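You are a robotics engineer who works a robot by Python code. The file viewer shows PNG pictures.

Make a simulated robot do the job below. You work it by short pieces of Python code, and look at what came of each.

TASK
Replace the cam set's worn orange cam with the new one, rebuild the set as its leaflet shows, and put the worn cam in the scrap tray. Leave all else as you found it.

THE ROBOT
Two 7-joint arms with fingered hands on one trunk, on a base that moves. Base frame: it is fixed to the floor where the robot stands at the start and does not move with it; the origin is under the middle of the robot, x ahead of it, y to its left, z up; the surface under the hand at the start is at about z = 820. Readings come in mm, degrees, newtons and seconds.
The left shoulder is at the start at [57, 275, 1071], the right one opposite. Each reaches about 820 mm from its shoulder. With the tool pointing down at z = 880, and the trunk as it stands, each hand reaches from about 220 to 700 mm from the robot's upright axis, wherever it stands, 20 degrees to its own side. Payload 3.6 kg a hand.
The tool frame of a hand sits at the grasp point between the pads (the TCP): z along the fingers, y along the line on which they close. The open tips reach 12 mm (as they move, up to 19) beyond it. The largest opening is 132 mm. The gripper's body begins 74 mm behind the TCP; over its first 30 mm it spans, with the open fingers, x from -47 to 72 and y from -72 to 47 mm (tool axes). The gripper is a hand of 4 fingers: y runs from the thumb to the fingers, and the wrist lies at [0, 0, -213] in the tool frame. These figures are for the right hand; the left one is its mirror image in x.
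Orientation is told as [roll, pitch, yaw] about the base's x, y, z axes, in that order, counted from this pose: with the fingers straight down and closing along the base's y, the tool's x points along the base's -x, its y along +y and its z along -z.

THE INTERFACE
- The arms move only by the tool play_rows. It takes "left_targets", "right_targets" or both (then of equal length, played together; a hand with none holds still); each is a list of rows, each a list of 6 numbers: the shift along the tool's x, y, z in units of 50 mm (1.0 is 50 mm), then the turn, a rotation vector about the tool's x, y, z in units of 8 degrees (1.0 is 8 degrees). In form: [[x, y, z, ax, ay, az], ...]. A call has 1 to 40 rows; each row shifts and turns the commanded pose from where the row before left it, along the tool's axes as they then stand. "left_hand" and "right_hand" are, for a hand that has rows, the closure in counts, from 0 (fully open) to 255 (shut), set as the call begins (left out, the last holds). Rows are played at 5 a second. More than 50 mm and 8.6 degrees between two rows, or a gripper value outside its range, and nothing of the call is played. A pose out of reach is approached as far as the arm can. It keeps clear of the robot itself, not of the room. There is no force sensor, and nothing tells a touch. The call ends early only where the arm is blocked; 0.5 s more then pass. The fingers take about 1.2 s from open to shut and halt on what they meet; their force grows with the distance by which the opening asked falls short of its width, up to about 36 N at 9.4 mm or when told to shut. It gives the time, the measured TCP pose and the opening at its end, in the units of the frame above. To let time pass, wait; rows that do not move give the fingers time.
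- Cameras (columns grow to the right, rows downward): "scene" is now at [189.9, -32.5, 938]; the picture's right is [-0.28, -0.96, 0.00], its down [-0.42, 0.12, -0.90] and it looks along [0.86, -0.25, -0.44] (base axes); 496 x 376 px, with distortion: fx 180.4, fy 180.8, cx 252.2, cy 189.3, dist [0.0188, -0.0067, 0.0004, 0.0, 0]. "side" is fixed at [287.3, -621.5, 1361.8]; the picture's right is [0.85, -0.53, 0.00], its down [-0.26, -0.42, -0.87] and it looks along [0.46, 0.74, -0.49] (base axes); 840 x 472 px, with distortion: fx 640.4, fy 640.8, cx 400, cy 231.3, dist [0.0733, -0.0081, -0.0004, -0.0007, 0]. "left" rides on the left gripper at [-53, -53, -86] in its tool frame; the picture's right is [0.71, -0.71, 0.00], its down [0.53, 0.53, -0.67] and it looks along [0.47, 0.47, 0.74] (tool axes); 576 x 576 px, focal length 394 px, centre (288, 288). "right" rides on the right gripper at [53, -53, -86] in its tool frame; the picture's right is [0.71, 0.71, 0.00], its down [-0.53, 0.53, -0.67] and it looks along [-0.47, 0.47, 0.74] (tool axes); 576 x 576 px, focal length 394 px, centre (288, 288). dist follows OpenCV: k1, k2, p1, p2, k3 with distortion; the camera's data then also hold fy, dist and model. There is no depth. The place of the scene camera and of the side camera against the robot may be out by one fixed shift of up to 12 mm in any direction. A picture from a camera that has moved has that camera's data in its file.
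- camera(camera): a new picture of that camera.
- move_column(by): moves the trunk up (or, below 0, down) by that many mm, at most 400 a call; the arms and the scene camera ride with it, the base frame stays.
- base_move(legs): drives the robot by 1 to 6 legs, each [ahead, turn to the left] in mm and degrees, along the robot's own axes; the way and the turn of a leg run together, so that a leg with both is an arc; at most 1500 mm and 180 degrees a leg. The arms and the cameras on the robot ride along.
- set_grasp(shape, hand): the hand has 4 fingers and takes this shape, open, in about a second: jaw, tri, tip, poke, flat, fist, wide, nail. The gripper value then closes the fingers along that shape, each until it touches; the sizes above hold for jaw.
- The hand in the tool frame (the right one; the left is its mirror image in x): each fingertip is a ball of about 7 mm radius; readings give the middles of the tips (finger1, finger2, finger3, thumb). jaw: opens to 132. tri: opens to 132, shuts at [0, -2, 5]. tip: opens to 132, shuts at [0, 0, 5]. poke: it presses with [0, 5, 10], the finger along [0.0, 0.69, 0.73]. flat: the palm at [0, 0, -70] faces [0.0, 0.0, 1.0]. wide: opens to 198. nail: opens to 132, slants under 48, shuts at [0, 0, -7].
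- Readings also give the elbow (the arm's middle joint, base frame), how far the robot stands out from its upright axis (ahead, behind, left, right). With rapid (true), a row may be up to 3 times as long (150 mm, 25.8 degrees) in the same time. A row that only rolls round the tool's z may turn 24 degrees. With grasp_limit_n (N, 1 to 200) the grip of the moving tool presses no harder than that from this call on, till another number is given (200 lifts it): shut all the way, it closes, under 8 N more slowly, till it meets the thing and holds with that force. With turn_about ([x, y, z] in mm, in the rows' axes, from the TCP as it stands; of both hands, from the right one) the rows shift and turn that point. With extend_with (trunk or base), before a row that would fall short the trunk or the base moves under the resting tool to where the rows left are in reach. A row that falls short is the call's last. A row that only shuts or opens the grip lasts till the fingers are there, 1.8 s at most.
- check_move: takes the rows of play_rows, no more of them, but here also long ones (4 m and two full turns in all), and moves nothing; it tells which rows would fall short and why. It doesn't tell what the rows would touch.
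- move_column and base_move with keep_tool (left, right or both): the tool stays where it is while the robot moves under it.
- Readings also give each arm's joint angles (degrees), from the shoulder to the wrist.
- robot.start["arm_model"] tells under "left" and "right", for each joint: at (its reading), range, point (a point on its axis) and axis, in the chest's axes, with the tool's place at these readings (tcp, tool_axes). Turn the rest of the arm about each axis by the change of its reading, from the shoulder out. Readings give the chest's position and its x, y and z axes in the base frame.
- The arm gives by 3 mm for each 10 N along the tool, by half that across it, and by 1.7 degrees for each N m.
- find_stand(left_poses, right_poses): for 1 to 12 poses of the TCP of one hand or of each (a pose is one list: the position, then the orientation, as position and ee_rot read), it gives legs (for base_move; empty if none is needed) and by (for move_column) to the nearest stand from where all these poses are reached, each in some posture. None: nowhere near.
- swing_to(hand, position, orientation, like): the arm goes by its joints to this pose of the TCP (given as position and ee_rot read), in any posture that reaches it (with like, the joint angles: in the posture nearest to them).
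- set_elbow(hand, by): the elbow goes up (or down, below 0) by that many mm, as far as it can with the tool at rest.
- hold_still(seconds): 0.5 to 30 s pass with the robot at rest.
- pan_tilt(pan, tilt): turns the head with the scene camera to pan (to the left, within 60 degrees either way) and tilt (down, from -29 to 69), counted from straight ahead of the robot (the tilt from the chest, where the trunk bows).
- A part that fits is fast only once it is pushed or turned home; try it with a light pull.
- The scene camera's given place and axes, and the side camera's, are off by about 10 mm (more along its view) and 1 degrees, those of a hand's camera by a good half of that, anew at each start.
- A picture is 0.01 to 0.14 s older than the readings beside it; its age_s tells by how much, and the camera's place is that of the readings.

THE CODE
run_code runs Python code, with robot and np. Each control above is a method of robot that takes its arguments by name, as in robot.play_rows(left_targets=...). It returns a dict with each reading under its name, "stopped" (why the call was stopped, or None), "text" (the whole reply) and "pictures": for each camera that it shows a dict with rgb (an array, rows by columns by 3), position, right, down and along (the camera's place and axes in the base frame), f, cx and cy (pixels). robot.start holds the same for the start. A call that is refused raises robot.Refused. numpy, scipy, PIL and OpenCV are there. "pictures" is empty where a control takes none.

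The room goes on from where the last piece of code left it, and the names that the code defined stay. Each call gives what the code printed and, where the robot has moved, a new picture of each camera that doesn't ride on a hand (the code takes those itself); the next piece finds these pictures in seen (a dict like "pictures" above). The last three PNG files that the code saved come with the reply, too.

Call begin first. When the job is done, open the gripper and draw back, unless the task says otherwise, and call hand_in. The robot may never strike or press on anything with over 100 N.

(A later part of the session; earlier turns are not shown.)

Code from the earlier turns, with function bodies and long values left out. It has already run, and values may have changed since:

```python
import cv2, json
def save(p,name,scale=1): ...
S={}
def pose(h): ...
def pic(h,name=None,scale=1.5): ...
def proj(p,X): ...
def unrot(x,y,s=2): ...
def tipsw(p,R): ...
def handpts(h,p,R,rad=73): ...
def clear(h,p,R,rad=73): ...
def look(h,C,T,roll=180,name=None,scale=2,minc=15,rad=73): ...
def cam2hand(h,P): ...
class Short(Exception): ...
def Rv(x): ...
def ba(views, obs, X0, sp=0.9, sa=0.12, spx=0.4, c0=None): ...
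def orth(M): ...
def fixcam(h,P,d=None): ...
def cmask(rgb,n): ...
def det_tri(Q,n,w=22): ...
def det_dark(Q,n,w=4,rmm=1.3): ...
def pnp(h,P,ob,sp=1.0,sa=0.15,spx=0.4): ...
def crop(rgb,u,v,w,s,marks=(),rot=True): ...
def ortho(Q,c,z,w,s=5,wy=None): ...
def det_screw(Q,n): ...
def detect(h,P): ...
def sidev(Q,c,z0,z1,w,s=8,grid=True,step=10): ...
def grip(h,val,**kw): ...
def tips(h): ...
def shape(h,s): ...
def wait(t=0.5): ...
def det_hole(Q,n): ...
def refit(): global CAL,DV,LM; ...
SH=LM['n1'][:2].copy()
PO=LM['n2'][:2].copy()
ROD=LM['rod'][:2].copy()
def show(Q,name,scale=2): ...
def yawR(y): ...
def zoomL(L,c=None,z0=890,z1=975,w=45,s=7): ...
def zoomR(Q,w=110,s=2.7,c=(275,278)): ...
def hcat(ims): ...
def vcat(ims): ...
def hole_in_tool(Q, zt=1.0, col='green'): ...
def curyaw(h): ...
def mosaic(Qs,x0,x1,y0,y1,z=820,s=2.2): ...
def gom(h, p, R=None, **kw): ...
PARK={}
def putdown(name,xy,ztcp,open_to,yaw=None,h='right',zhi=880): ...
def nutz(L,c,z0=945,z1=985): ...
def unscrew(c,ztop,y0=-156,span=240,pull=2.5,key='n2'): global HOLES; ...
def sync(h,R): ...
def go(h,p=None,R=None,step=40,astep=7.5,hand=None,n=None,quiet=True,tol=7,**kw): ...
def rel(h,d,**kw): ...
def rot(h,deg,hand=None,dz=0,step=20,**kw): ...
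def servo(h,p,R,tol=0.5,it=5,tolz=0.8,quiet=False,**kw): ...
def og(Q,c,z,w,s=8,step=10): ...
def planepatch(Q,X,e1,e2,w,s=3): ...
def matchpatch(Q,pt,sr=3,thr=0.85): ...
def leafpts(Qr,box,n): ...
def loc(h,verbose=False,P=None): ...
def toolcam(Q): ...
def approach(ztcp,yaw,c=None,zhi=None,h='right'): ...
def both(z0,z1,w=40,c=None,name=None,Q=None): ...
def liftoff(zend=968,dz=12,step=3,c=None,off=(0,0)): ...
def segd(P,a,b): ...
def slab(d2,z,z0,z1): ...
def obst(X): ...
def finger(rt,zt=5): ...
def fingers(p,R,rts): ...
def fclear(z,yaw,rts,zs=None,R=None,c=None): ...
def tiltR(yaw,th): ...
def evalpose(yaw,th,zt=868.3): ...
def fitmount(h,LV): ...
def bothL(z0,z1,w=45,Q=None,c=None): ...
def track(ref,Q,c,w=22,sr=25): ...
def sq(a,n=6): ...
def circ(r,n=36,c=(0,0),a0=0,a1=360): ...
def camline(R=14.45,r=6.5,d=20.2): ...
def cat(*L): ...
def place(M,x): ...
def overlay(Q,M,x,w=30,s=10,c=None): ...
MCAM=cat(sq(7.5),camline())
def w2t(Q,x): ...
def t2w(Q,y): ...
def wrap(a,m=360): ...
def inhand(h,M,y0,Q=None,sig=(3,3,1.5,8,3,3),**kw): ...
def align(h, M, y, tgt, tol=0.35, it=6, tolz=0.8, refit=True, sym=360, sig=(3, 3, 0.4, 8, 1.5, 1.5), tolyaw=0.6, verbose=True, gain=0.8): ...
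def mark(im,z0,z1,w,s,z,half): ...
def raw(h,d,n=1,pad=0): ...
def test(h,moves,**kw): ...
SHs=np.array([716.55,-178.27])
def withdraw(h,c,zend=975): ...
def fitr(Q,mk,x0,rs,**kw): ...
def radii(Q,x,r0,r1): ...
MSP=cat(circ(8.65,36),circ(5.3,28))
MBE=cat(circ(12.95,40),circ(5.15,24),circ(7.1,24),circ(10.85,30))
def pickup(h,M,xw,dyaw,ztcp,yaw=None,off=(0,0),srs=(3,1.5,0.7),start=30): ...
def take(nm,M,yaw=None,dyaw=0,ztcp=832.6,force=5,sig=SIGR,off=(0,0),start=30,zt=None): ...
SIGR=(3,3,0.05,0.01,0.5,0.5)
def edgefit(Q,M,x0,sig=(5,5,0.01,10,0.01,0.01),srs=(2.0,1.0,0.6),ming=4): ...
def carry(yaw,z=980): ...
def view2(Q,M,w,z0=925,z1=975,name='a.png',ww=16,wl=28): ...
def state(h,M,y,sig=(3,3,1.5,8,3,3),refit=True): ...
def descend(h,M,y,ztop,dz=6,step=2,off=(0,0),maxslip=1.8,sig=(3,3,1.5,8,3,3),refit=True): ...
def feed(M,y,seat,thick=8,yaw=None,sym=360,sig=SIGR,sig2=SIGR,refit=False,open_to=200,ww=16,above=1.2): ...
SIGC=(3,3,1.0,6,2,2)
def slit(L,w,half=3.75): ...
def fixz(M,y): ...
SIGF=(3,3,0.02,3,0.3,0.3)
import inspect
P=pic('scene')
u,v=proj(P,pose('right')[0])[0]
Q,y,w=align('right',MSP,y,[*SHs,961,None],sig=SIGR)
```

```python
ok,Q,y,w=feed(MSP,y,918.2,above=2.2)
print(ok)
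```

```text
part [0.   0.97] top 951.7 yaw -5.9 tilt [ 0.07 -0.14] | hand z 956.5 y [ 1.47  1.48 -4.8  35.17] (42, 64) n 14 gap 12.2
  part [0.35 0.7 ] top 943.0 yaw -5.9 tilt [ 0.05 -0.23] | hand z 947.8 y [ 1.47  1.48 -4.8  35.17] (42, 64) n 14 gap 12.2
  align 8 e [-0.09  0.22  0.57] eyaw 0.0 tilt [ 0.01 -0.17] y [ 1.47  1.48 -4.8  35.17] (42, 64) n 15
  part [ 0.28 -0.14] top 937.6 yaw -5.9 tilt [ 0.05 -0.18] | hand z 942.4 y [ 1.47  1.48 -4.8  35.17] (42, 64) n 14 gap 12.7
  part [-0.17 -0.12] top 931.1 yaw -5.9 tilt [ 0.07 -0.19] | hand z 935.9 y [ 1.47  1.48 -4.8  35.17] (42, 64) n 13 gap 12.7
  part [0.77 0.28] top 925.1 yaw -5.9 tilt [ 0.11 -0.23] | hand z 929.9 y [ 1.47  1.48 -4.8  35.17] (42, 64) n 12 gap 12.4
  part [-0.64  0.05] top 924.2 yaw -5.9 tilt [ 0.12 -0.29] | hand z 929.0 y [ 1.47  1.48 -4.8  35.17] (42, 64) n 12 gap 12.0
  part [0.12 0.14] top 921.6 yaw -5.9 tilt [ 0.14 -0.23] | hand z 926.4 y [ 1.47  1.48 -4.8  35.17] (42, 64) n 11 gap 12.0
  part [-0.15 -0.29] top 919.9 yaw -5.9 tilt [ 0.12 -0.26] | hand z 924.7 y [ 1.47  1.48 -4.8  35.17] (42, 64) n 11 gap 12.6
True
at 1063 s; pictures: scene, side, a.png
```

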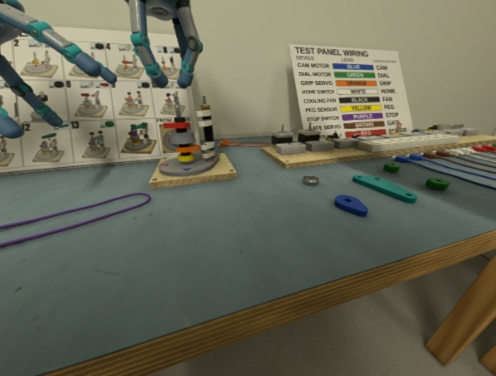

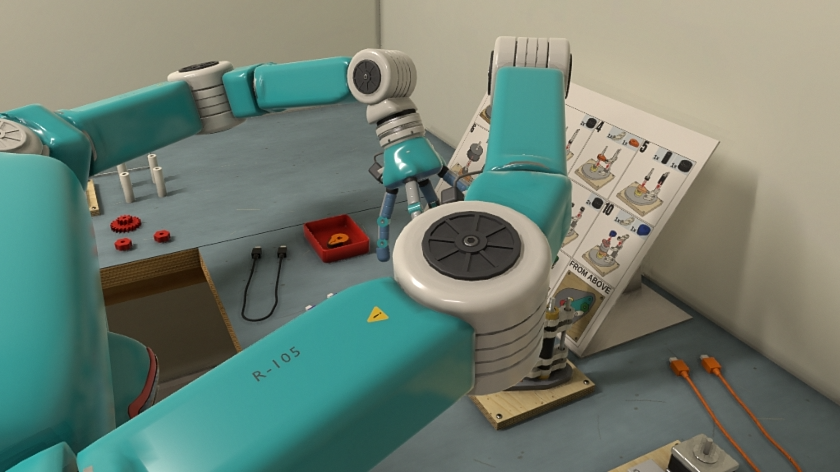

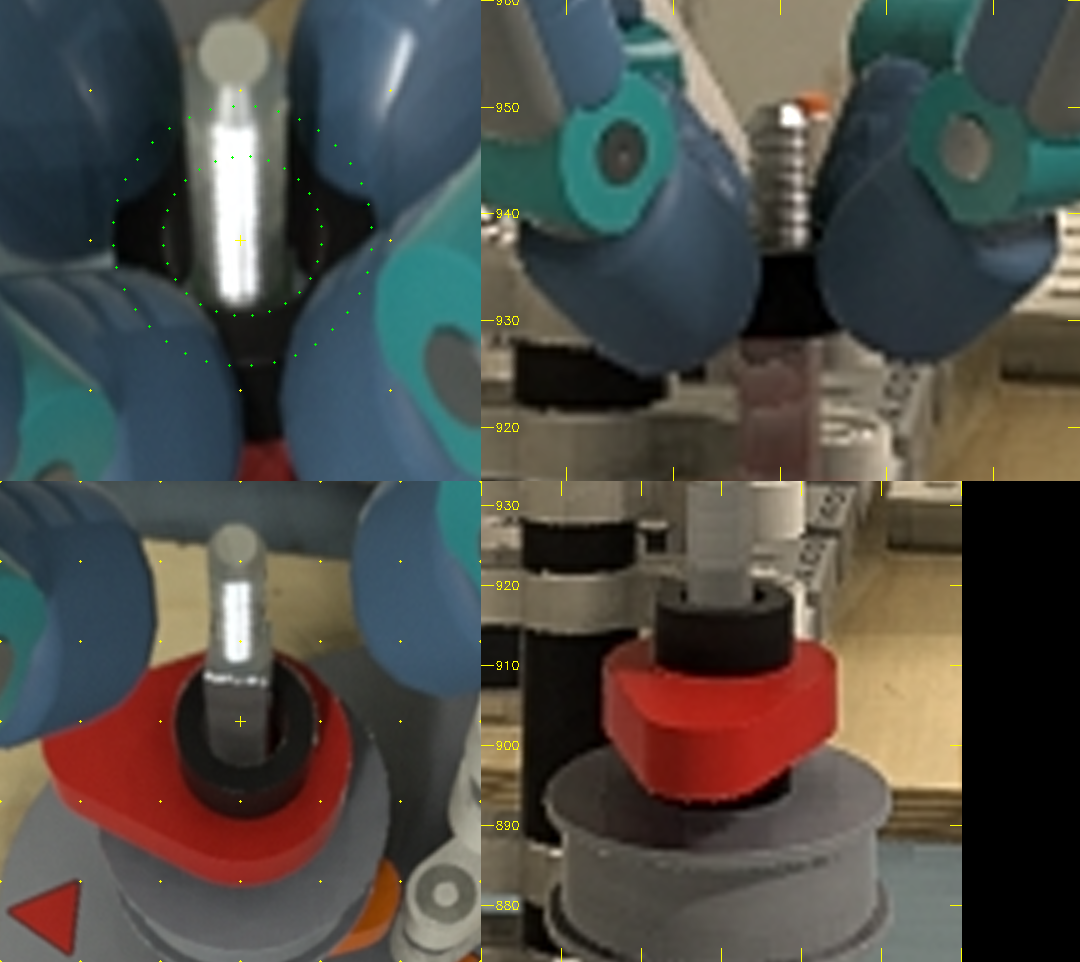

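```python
px,py=PARK['blue']['x'][:2];print(PARK['blue']['x'])
go('right',[px,py,975],step=25);grip('right',174);go('right',[px,py,880],yawR(-44),step=20)
y=take('blue',MCAM,dyaw=-221,ztcp=832.4,sig=SIGC)
```

```text
[ 508.77 -349.67  828.5   177.03    0.     -0.  ]
  pick [ 507.12 -349.89  863.93] [ 510.49 -349.67  828.5   178.24] (69, 88) in hand [  2.38   2.64 -35.41 222.25]
  pick [ 509.47 -350.29  846.86] [ 509.28 -349.91  828.5   178.43] (70, 88) in hand [ -0.46   0.22 -18.36 221.29]
  pick [ 508.   -349.15  834.94] [ 506.82 -349.75  828.5   178.11] (70, 88) in hand [ -0.47  -1.21  -6.44 220.58]
  pick [ 507.11 -348.27  834.39] [ 508.81 -348.93  828.5   178.17] (71, 88) in hand [  1.7    0.65  -5.89 221.13]
  pick [ 508.45 -348.46  836.22] [ 509.49 -350.    828.5   178.25] (65, 88) in hand [  1.8   -0.47  -7.71 221.21]
  pick [ 508.63 -349.81  835.65] [ 508.85 -349.54  828.5   178.27] (66, 88) in hand [ -0.03   0.38  -7.15 220.83]
  pick [ 508.26 -350.97  835.29] [ 508.82 -349.53  828.5   178.02] (57, 88) in hand [ -0.57   1.45  -6.78 220.7 ]
  in hand [  2.07   0.53  -6.23 218.61   0.46  -0.39] (47, 88) gap 26.3
  in hand [  2.09   0.61  -6.41 218.07   0.71  -0.27] (57, 88) gap 26.4
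[[19.8, 0.1, 4.9], [0.1, 19.6, 4.9], [-20.6, -0.4, 6.0], [-0.5, -19.3, 5.0]]
at 1075 s; pictures: scene, side, t.png
```

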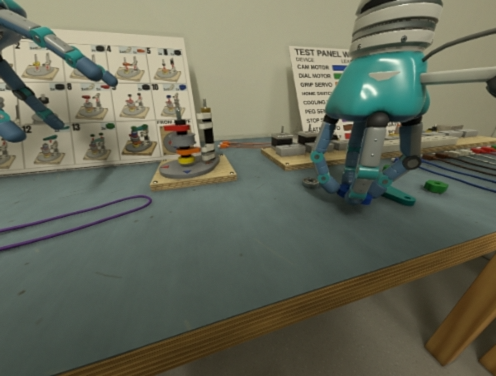

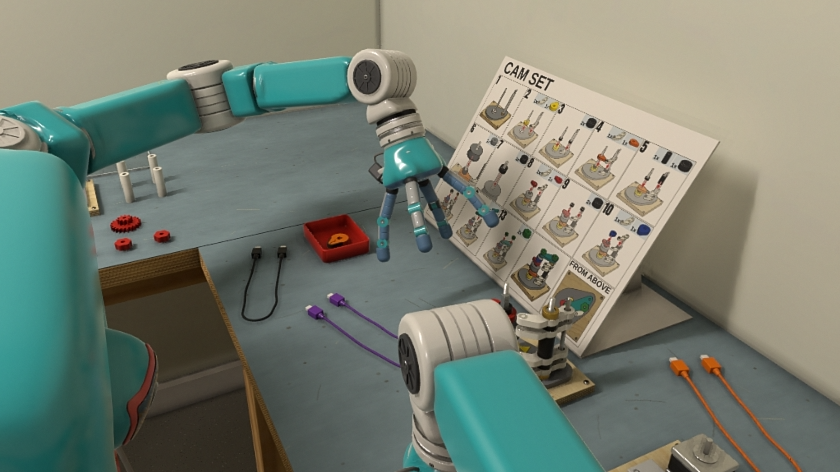

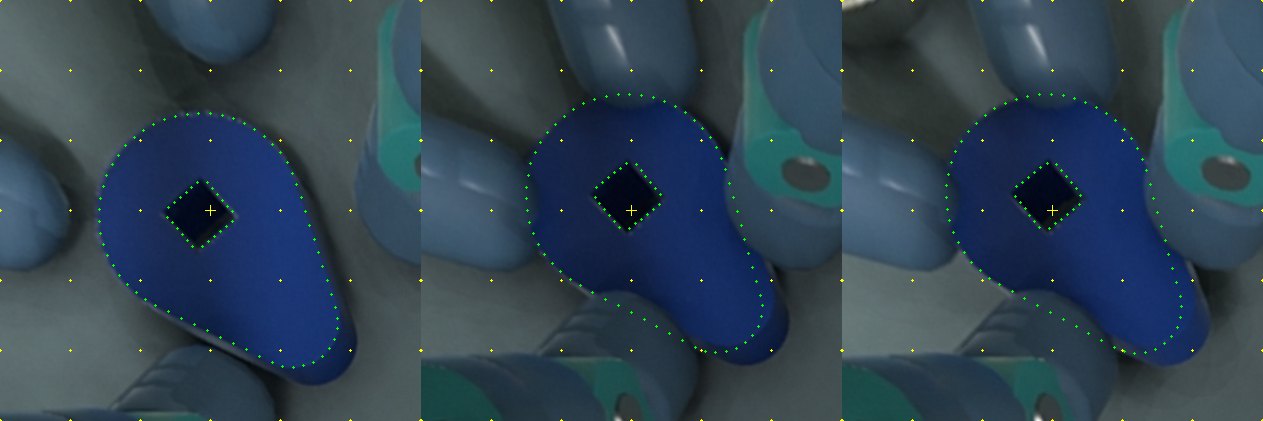

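```python
y[4:]=0
carry(-44)
Q,y,w=align('right',MCAM,y,[*SHs,962,174],sig=SIGF)
y=fixz(MCAM,y);print(y)
Q,y,w=align('right',MCAM,y,[*SHs,961.5,174],sig=SIGF)
print(S['right_finger_gap'])
im=view2(Q,MCAM,w,935,980,ww=28)
```

```text
align 6 e [ 0.4  -0.52 -0.02] eyaw -0.1 tilt [ 0.29 -0.81] y [  2.02   0.89  -6.4  224.42] (65, 88) n 15
  own [ 716.15 -177.77  962.02] side [ 712.45 -177.89  962.02] 1.21 both [ 713.53 -177.5   962.96] [1.41, 1.41]
[  0.15  -0.96  -5.46 224.63   0.     0.  ]
  align 6 e [0.11 0.51 1.51] eyaw -0.5 tilt [ 0.37 -0.78] y [  1.38   0.61  -5.46 224.64] (68, 88) n 15
27.6
at 1088 s; pictures: scene, side, a.png
```

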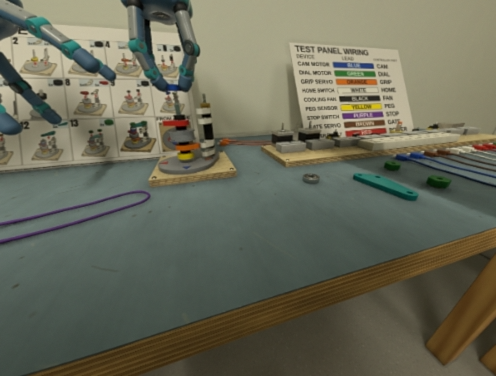

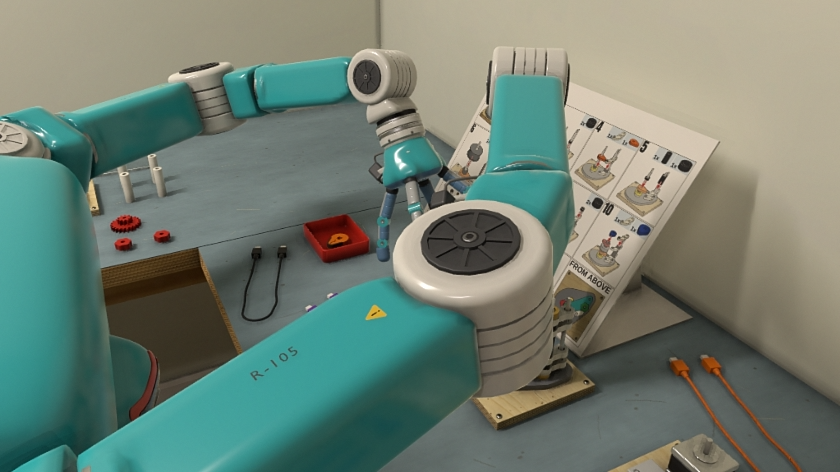

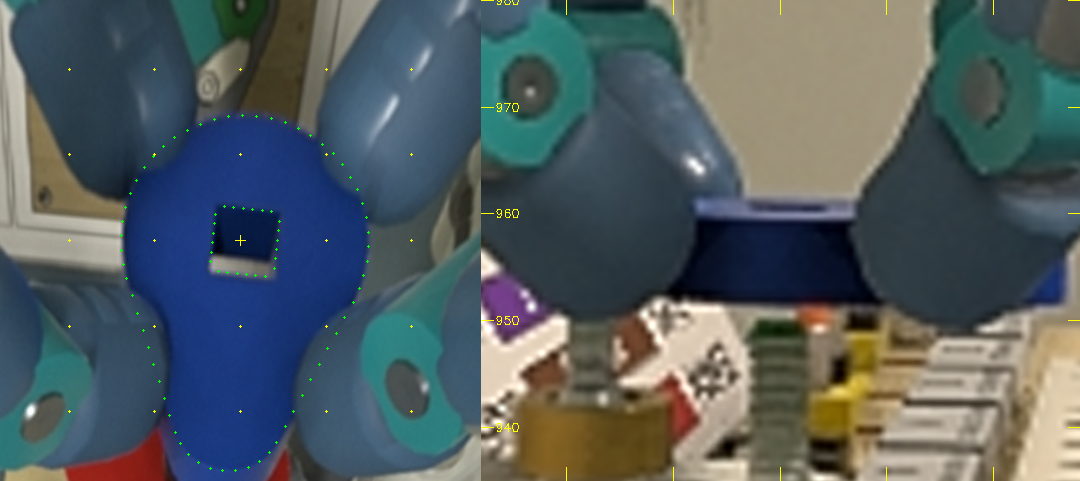

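```python
y2=fixz(MCAM,y);print(y,y2)
y=y2
Q,y,w=align('right',MCAM,y,[*SHs,961.5,174],sig=SIGF)
y2=fixz(MCAM,y);print(y,y2)
im=view2(Q,MCAM,w,935,980,ww=28)
```

```text
own [ 716.44 -178.78  959.99] side [ 713.44 -178.88  958.79] 1.14 both [ 714.59 -178.62  959.81] [1.53, 1.53]
[  1.38   0.61  -5.46 224.64   0.59  -0.14] [  0.07  -0.69  -5.64 224.6    0.     0.  ]
  align 4 e [ 0.12 -0.12 -0.66] eyaw 0.3 tilt [ 0.33 -0.73] y [  1.44   0.67  -5.64 224.37] (64, 88) n 16
  own [ 716.43 -178.15  962.16] side [ 713.13 -178.27  960.86] 0.99 both [ 714.4  -177.98  961.97] [1.68, 1.68]
[  1.44   0.67  -5.64 224.37   0.66  -0.19] [  0.02  -0.78  -5.83 224.26   0.     0.  ]
at 1091 s; pictures: scene, side, a.png
```

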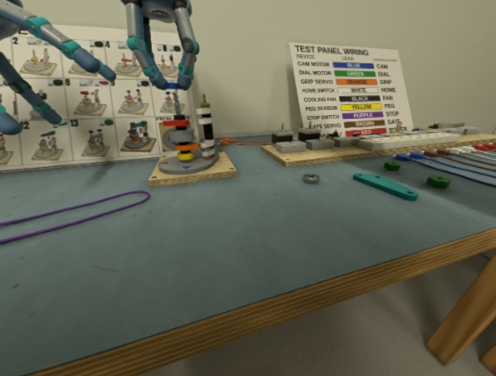

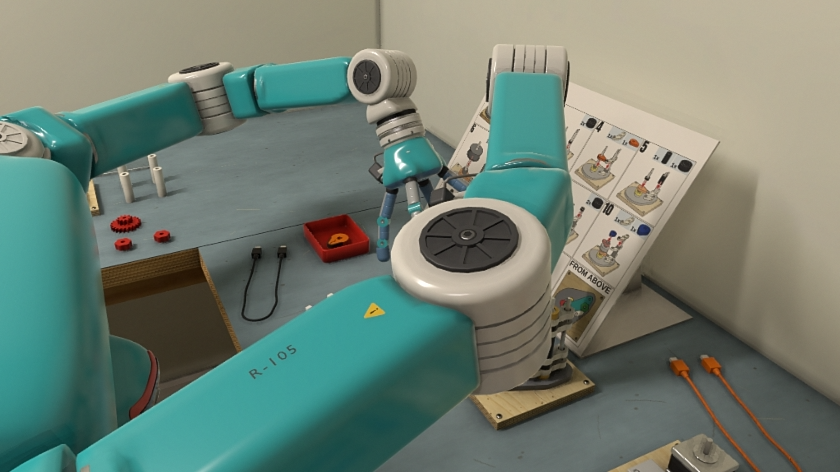

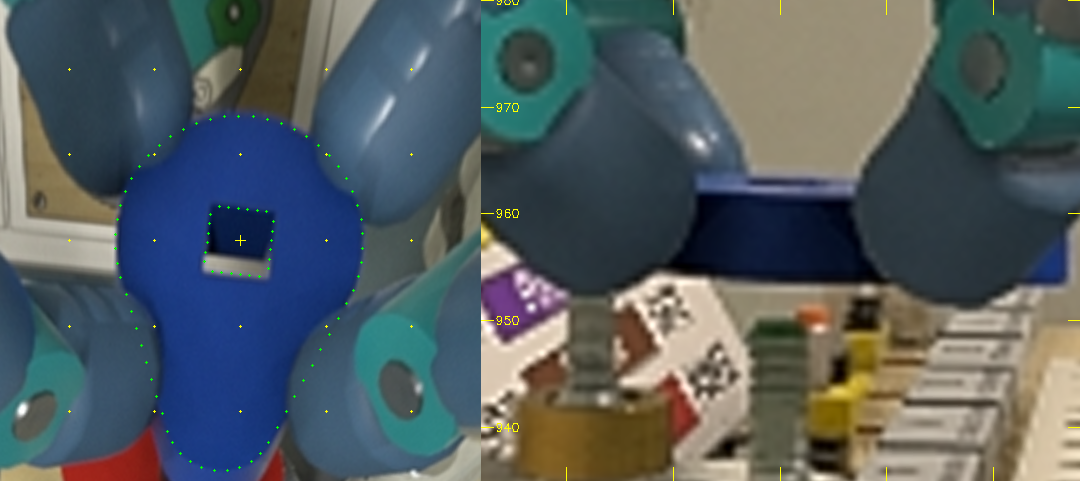

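```python
y=np.array([1.0,0.25,-4.9,224.4,0,0])
Q,y,w=align('right',MCAM,y,[*SHs,961.5,174],sig=SIGF)
im=view2(Q,MCAM,w,935,980,ww=28,name='b.png')
ok,Q,y,w=feed(MCAM,y,926,yaw=174,sig=SIGF,sig2=SIGF,refit=True,open_to=176,ww=28,above=0.8)
print(ok)
```

```text
align 4 e [ 0.08 -0.28 -0.2 ] eyaw 0.0 tilt [ 0.56 -0.49] y [  0.97   0.29  -4.91 224.61] (65, 88) n 14
  part [0.02 0.59] top 956.2 yaw 173.8 tilt [ 0.65 -0.35] | hand z 961.1 y [  0.94   0.21  -4.91 224.47] (64, 88) n 16 gap 27.0
  part [ 0.4  -0.91] top 950.6 yaw 173.9 tilt [ 0.72 -0.52] | hand z 955.5 y [  1.11   0.36  -4.91 224.57] (65, 88) n 15 gap 27.9
  part [-1.01 -0.44] top 944.5 yaw 173.7 tilt [ 0.8  -0.52] | hand z 949.4 y [  1.     0.25  -4.91 224.37] (56, 88) n 15 gap 27.5
  align 5 e [-0.06  0.16 -0.14] eyaw -0.0 tilt [ 1.03 -0.7 ] y [  0.77   0.07  -4.92 224.67] (64, 88) n 15
  part [-0.43  0.19] top 938.2 yaw 174.4 tilt [ 1.11 -0.43] | hand z 943.1 y [  0.52  -0.09  -4.93 225.05] (58, 88) n 15 gap 27.1
  part [-0.48  0.19] top 931.3 yaw 173.7 tilt [ 1.19 -0.3 ] | hand z 936.2 y [  0.57  -0.49  -4.93 224.31] (49, 88) n 14 gap 26.4
  part [-0.28 -0.04] top 928.3 yaw 173.8 tilt [ 1.36 -0.23] | hand z 933.3 y [  0.49  -0.61  -4.93 224.45] (50, 88) n 14 gap 26.5
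  part [-0.29 -0.17] top 927.4 yaw 174.3 tilt [ 1.5  -0.13] | hand z 932.4 y [  0.35  -0.31  -4.93 224.95] (48, 88) n 13 gap 26.3
  part [ 0.06 -0.15] top 927.0 yaw 173.6 tilt [1.55 0.1 ] | hand z 932.0 y [  0.55  -0.24  -4.94 224.22] (51, 88) n 13 gap 26.4
True
at 1110 s; pictures: scene, side, b.png, a.png
```

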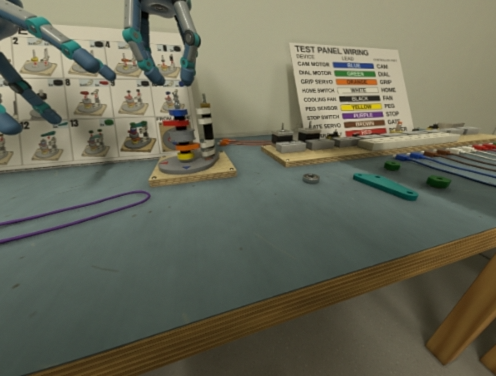

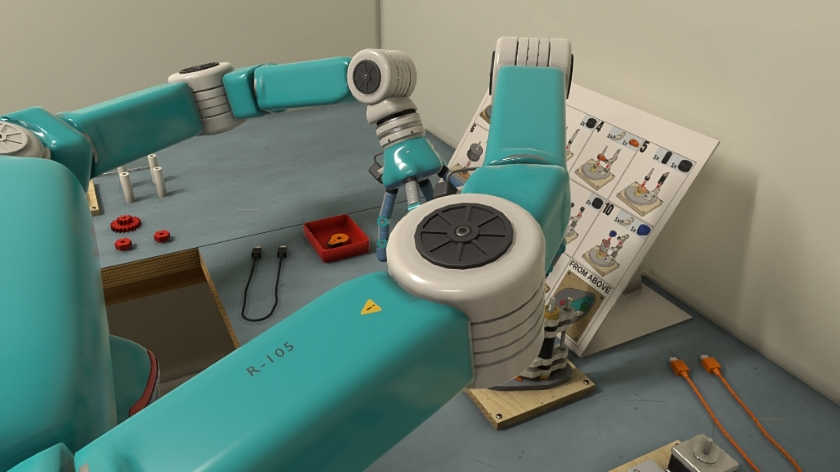

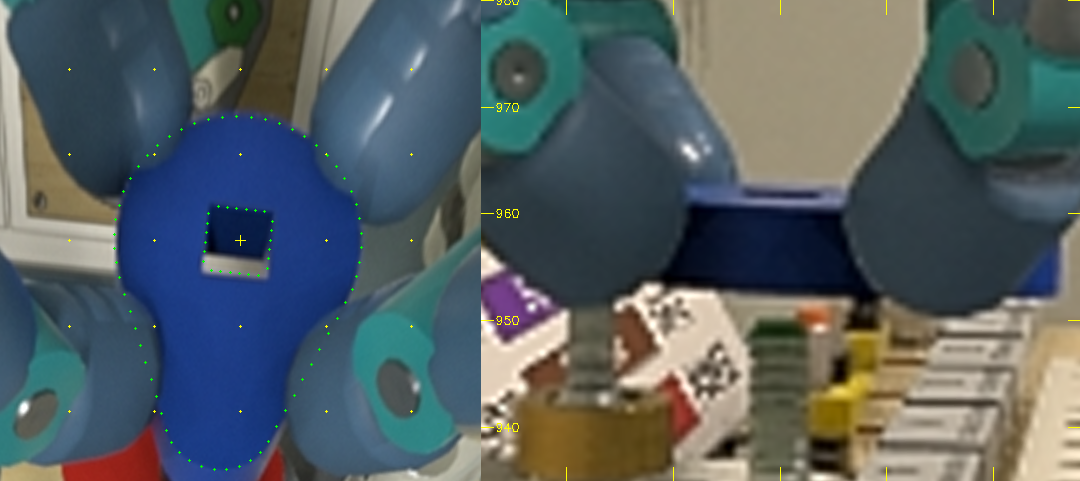

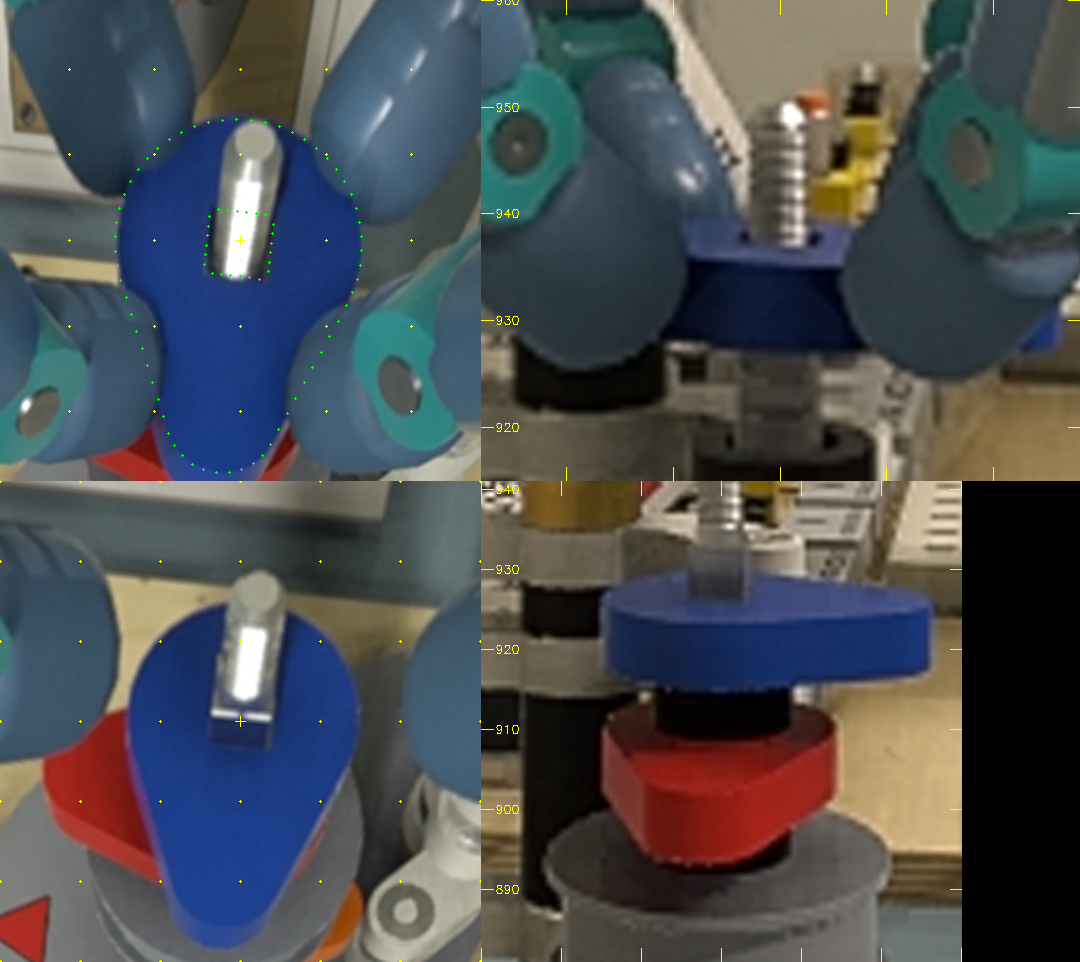

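```python
px,py=PARK['bearing']['x'][:2];print(PARK['bearing']['x'])
go('right',[px,py,975],step=25);grip('right',182);go('right',[px,py,880],yawR(-48),step=20)
y=take('bearing',MBE,yaw=-48,zt=-5.0,ztcp=832.4)
```

```text
[ 583.88 -354.53  828.6     3.39    0.     -0.  ]
  pick [ 582.65 -356.66  862.82] [ 585.02 -355.57  828.6     3.39] (114, 118) in hand [  0.91   2.54 -34.21  51.22]
  pick [ 585.34 -353.88  847.56] [ 584.96 -355.11  828.6     3.39] (104, 118) in hand [  0.58  -1.09 -18.97  51.19]
  pick [ 585.6  -356.16  834.95] [ 583.65 -355.19  828.6     3.39] (111, 118) in hand [-2.06 -0.79 -6.34 51.31]
  pick [ 584.41 -354.86  835.31] [ 583.21 -355.1   828.6     3.39] (45, 118) in hand [-0.66 -1.06 -6.71 51.24]
  pick [ 583.92 -355.24  833.96] [ 583.26 -354.79  828.6     3.39] (101, 118) in hand [-0.8  -0.17 -5.35 51.22]
  pick [ 583.98 -355.18  833.02] [ 583.73 -355.1   828.6     3.39] (115, 118) in hand [-0.24 -0.13 -4.41 51.24]
  in hand [ 0.46 -0.01 -4.81 51.24  0.41  0.06] (99, 118) gap 20.9
  in hand [ 0.44 -0.07 -4.71 51.24  0.35  0.3 ] (96, 118) gap 21.0
[[17.8, 0.0, 5.0], [-0.3, 17.9, 5.3], [-17.1, 0.1, 5.4], [0.0, -17.0, 4.8]]
at 1122 s; pictures: scene, side, t.png
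```

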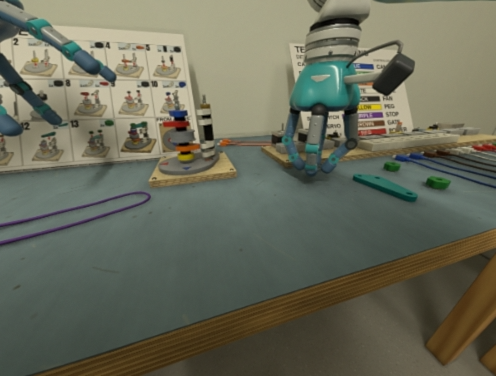

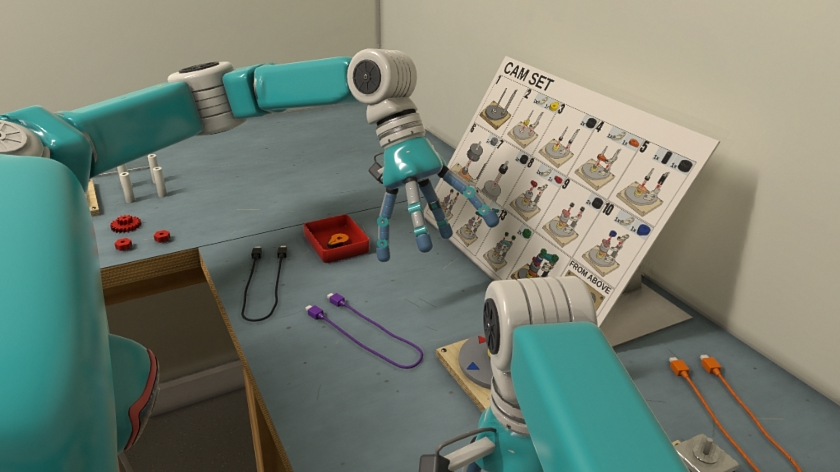

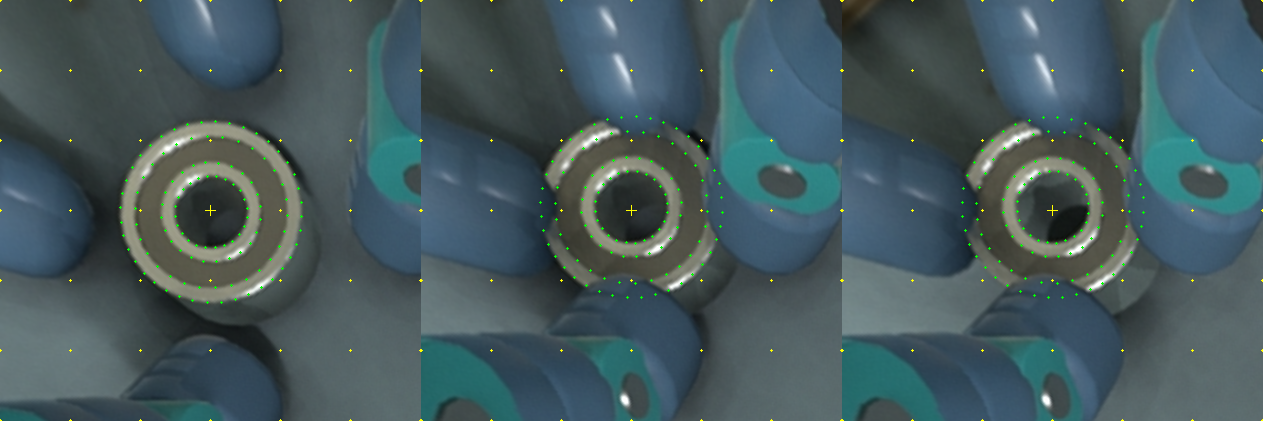

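```python
y[4:]=0
carry(-48)
Q,y,w=align('right',MBE,y,[*SHs,961.5,None],sig=SIGR)
print(S['right_finger_gap'],w)
im=view2(Q,MBE,w,935,980,ww=18)
```

```text
align 6 e [-0.21  0.63  0.17] eyaw 0.0 tilt [ 0.57 -0.  ] y [ 0.44  0.31 -4.71 51.24] (88, 118) n 15
21.2 [ 716.76 -178.9   961.33    2.86    0.57   -0.  ]
at 1129 s; pictures: scene, side, a.png
```

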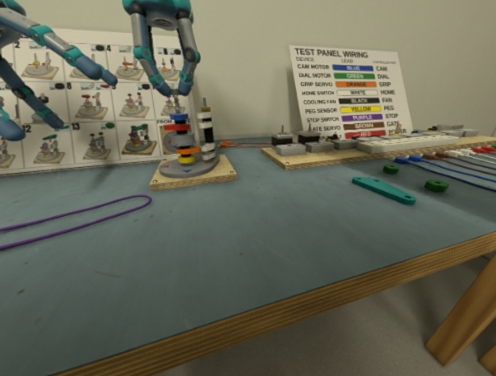

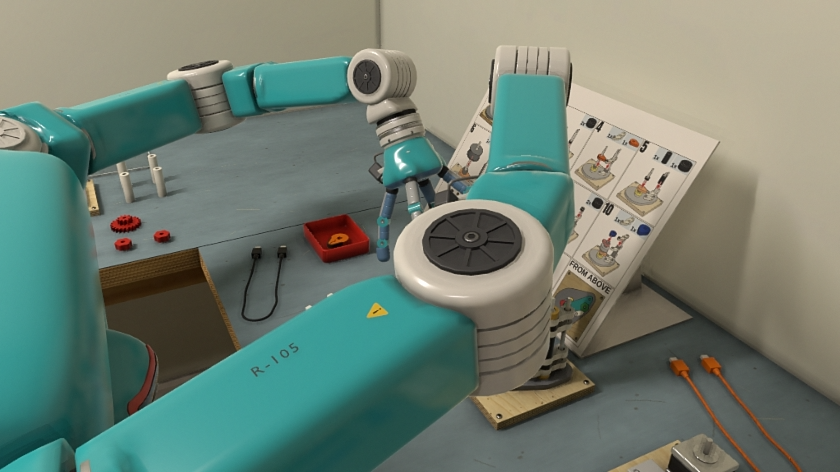

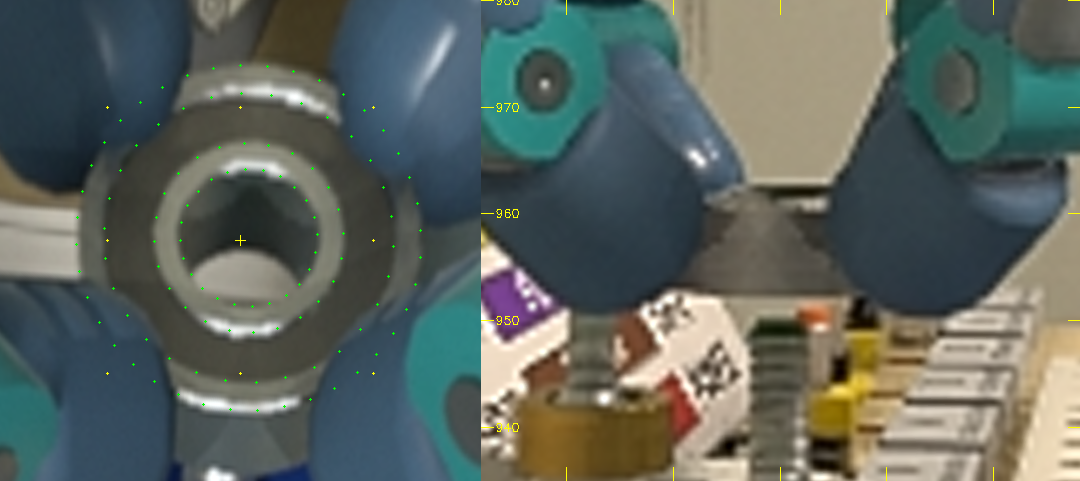

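```python
ok,Q,y,w=feed(MBE,y,934.3,above=1.8,open_to=182,ww=18)
print(ok)
```

```text
part [-0.31 -1.05] top 952.2 yaw 2.8 tilt [ 0.54 -0.04] | hand z 956.9 y [ 0.44  0.31 -4.71 51.24] (88, 118) n 15 gap 21.8
  part [-0.33  0.42] top 944.7 yaw 2.8 tilt [ 0.52 -0.09] | hand z 949.4 y [ 0.44  0.31 -4.71 51.24] (88, 118) n 14 gap 22.2
  part [-0.42  0.52] top 944.6 yaw 2.8 tilt [ 0.52 -0.09] | hand z 949.4 y [ 0.44  0.31 -4.71 51.24] (88, 118) n 14 gap 22.2
  part [0.77 0.27] top 943.3 yaw 2.8 tilt [ 0.54 -0.02] | hand z 948.0 y [ 0.44  0.31 -4.71 51.24] (88, 118) n 14 gap 22.2
  align 10 e [ 0.14 -0.3  -0.02] eyaw 0.0 tilt [ 0.55 -0.09] y [ 0.44  0.31 -4.71 51.24] (88, 118) n 15
  part [-0.2  -0.89] top 938.7 yaw 2.8 tilt [ 0.57 -0.07] | hand z 943.4 y [ 0.44  0.31 -4.71 51.24] (88, 118) n 15 gap 22.0
  part [-0.07 -0.61] top 935.8 yaw 2.8 tilt [0.53 0.  ] | hand z 940.5 y [ 0.44  0.31 -4.71 51.24] (88, 118) n 14 gap 22.0
True
at 1143 s; pictures: scene, side, a.png
```

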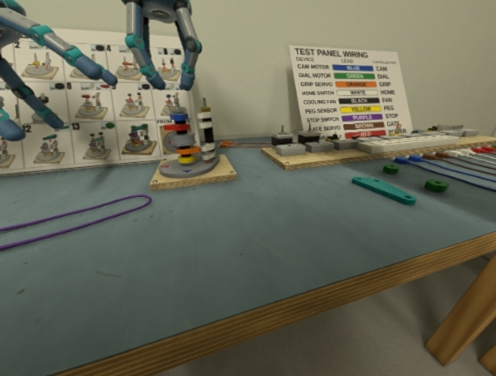

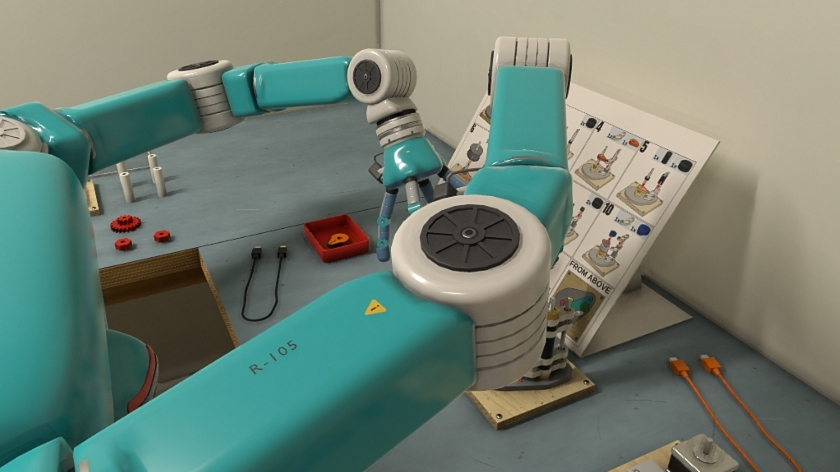

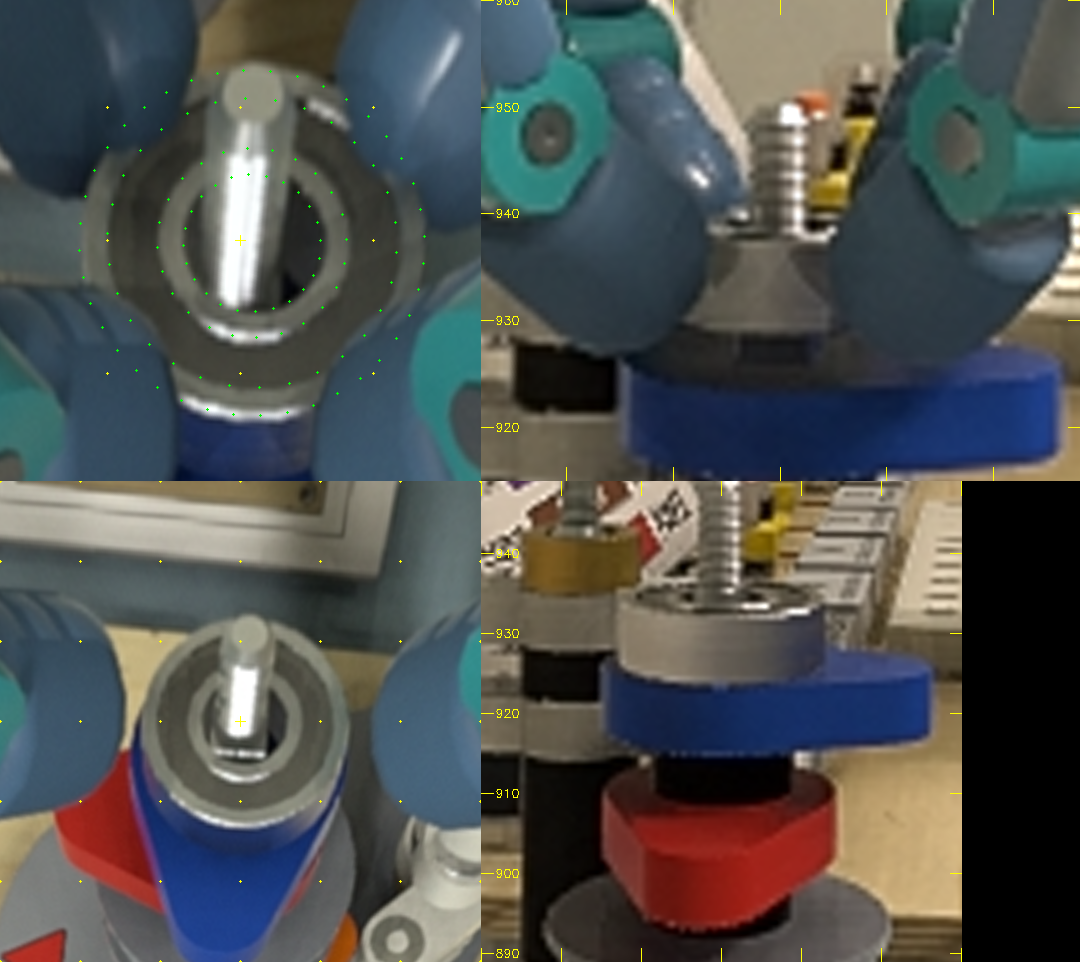

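```python
print(PARK['bridge']['p'])
go('right',[524.8,-434.8,975],step=25)
go('right',[524.8,-434.8,900],yawR(-6),step=20)
shape('right','tip') if 'h' in inspect.signature(shape).parameters else None
print(S['right_fingertips'])
Q=fixcam('right',pic('right'))
save(hcat([og(Q,(524.8,-434.8),828.4,55,6),np.rot90(Q['rgb'],2).copy()]),'a.png')
```

```text
[ 524.8 -434.8  833. ]
[[92.8, -0.3, -6.5], [-1.2, 72.4, 5.8], [-93.3, 0.5, -5.9], [0.2, -72.6, 5.4]]
at 1149 s; pictures: scene, side, a.png
```

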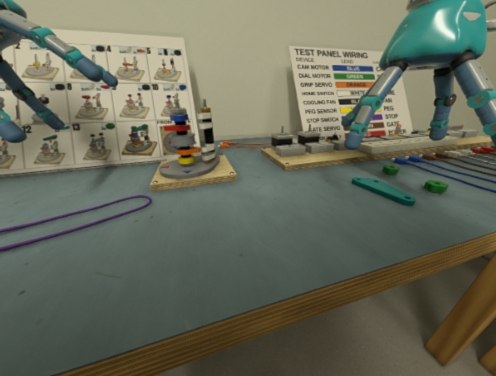

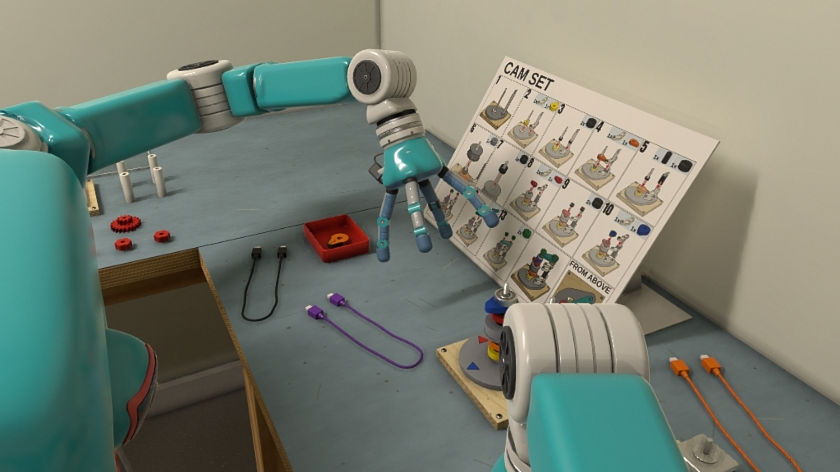

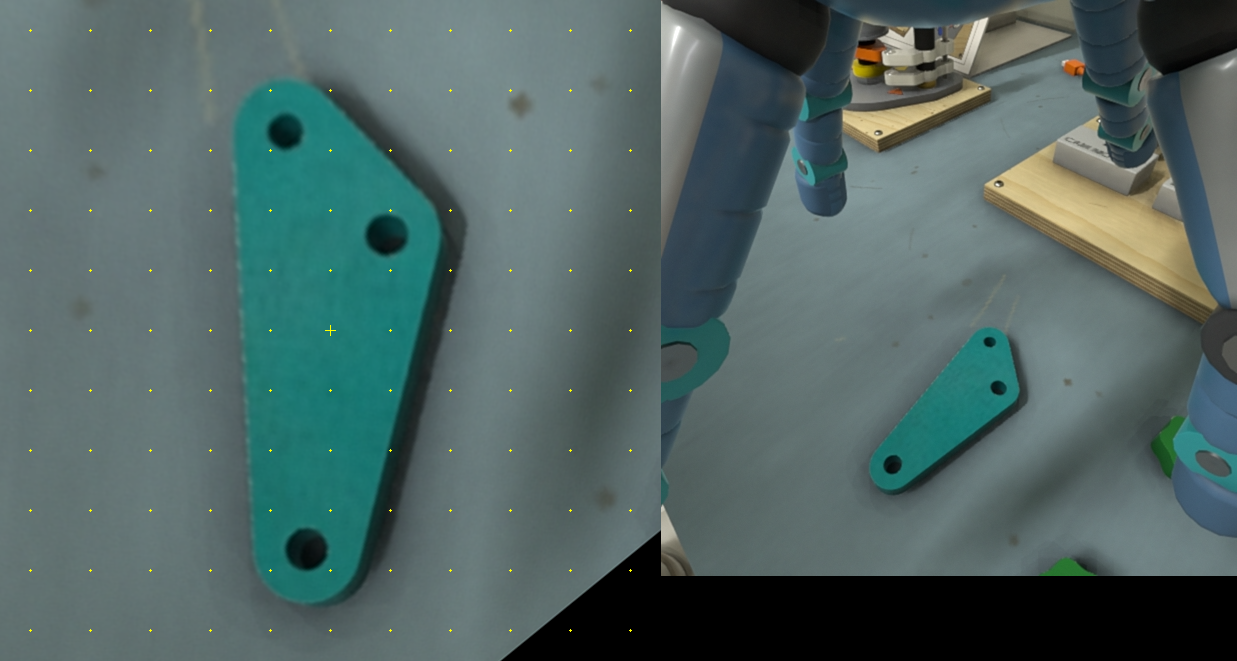

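```python
BC=np.array([738.0,-210.6]);BY=-56.2
R2=lambda a:np.array([[np.cos(np.radians(a)),-np.sin(np.radians(a))],[np.sin(np.radians(a)),np.cos(np.radians(a))]])
HB=np.array([R2(-BY)@(np.array(p[:2])-BC) for p in (SH,PO,ROD)]);print(HB)
def mkbridge(HB,R=(8.9,8.9,8.6),r=(3.5,3.5,2.9)):
    from scipy.spatial import ConvexHull
    P=np.vstack([circ(R[i],180,HB[i])[0] for i in range(3)]);V=P[ConvexHull(P).vertices];V=np.vstack([V,V[:1]])
    s=np.r_[0,np.cumsum(np.linalg.norm(np.diff(V,axis=0),axis=1))];t=np.linspace(0,s[-1],72,endpoint=False)
    f=lambda t:np.c_[np.interp(t%s[-1],s,V[:,0]),np.interp(t%s[-1],s,V[:,1])]
    T=f(t+0.2)-f(t-0.2);T/=np.linalg.norm(T,axis=1)[:,None]
    return cat((f(t),np.c_[T[:,1],-T[:,0]]),*[circ(r[i],20,HB[i]) for i in range(3)])
MBR=mkbridge(HB)
grip('right',165)
go('right',[526,-435,868],yawR(-6),step=15)
Q=fixcam('right',pic('right'))
x=edgefit(Q,MBR,[527,-435,828.4,-5.5,0,0],sig=(5,5,.01,10,.01,.01),srs=(4,2,1,0.6));print(x,edgefit.q)
print(S['right_fingertips'])
save(overlay(Q,MBR,x,52,10),'a.png')
```

```text
[[-38.9    0.01]
 [ 14.25  -7.98]
 [ 30.15  10.43]]
[ 524.8  -435.36  828.4    -5.68   -0.     -0.  ] (126, 132)
[[93.8, -0.7, -6.7], [0.2, 29.3, 4.7], [-92.2, 0.8, -5.6], [0.3, -29.4, 4.8]]
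at 1153 s; pictures: scene, side, a.png
```

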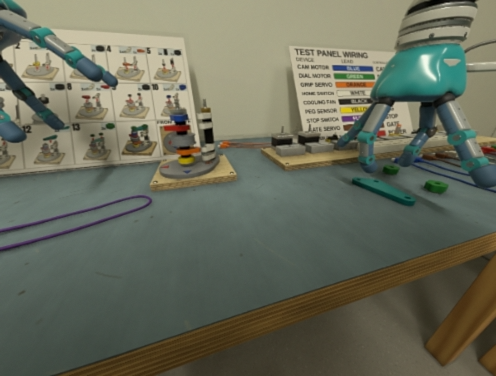

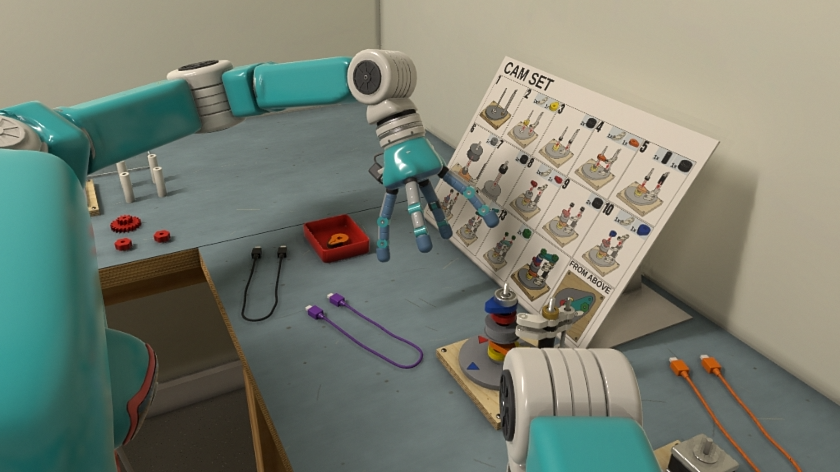

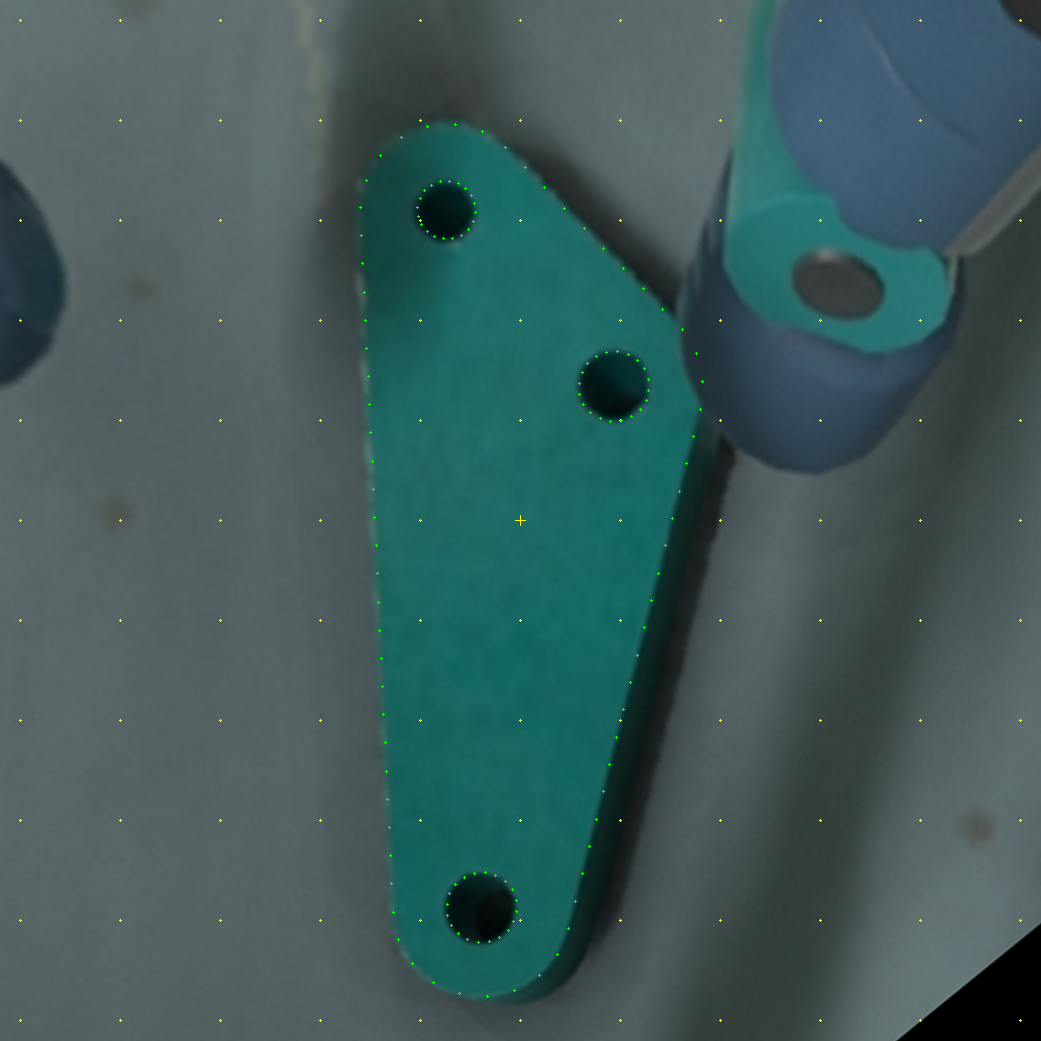

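```python
V=MBR[0][:72];m=cv2.moments(V.astype(np.float32));cm=np.array([m['m10'],m['m01']])/m['m00'];print(cm)
PARK['bridge']['x']=x
SIGB=(3,3,1.0,6,4,4)
y=take('bridge',MBR,dyaw=0,ztcp=832.4,force=12,sig=SIGB,off=(-cm[0],0))
Q=fixcam('right',pic('right'));save(overlay(toolcam(Q),MBR,y,52,8,c=(0,0)),'a.png')
```

```text
[-1.95  1.19]
  pick [ 523.56 -436.09  862.44] [ 526.63 -436.36  828.4    -5.69] (109, 132) in hand [  3.15   0.02 -34.03   0.15]
  pick [ 522.88 -435.07  847.22] [ 524.84 -435.15  828.4    -5.6 ] (105, 132) in hand [  1.96   0.14 -18.82   0.22]
  pick [ 524.01 -433.87  835.89] [ 526.61 -434.8   828.4    -5.68] (98, 132) in hand [ 2.68 -0.66 -7.49  0.14]
  pick [ 524.11 -433.82  835.67] [ 526.41 -434.61  828.4    -5.71] (105, 132) in hand [ 2.37 -0.55 -7.27  0.15]
  pick [ 523.82 -432.74  833.47] [ 525.96 -434.26  828.4    -5.78] (112, 132) in hand [ 2.29 -1.28 -5.07  0.03]
  in hand [ 2.11  1.44 -5.27  1.42 -0.87  0.25] (101, 132) gap 24.1
  in hand [ 2.71  1.62 -3.98  1.18 -1.07 -0.38] (114, 132) gap 26.6
[[75.7, 0.3, 4.4], [0.2, 19.9, 5.8], [-80.0, -0.4, 2.5], [0.2, -16.8, 5.8]]
at 1159 s; pictures: scene, side, t.png, a.png
```

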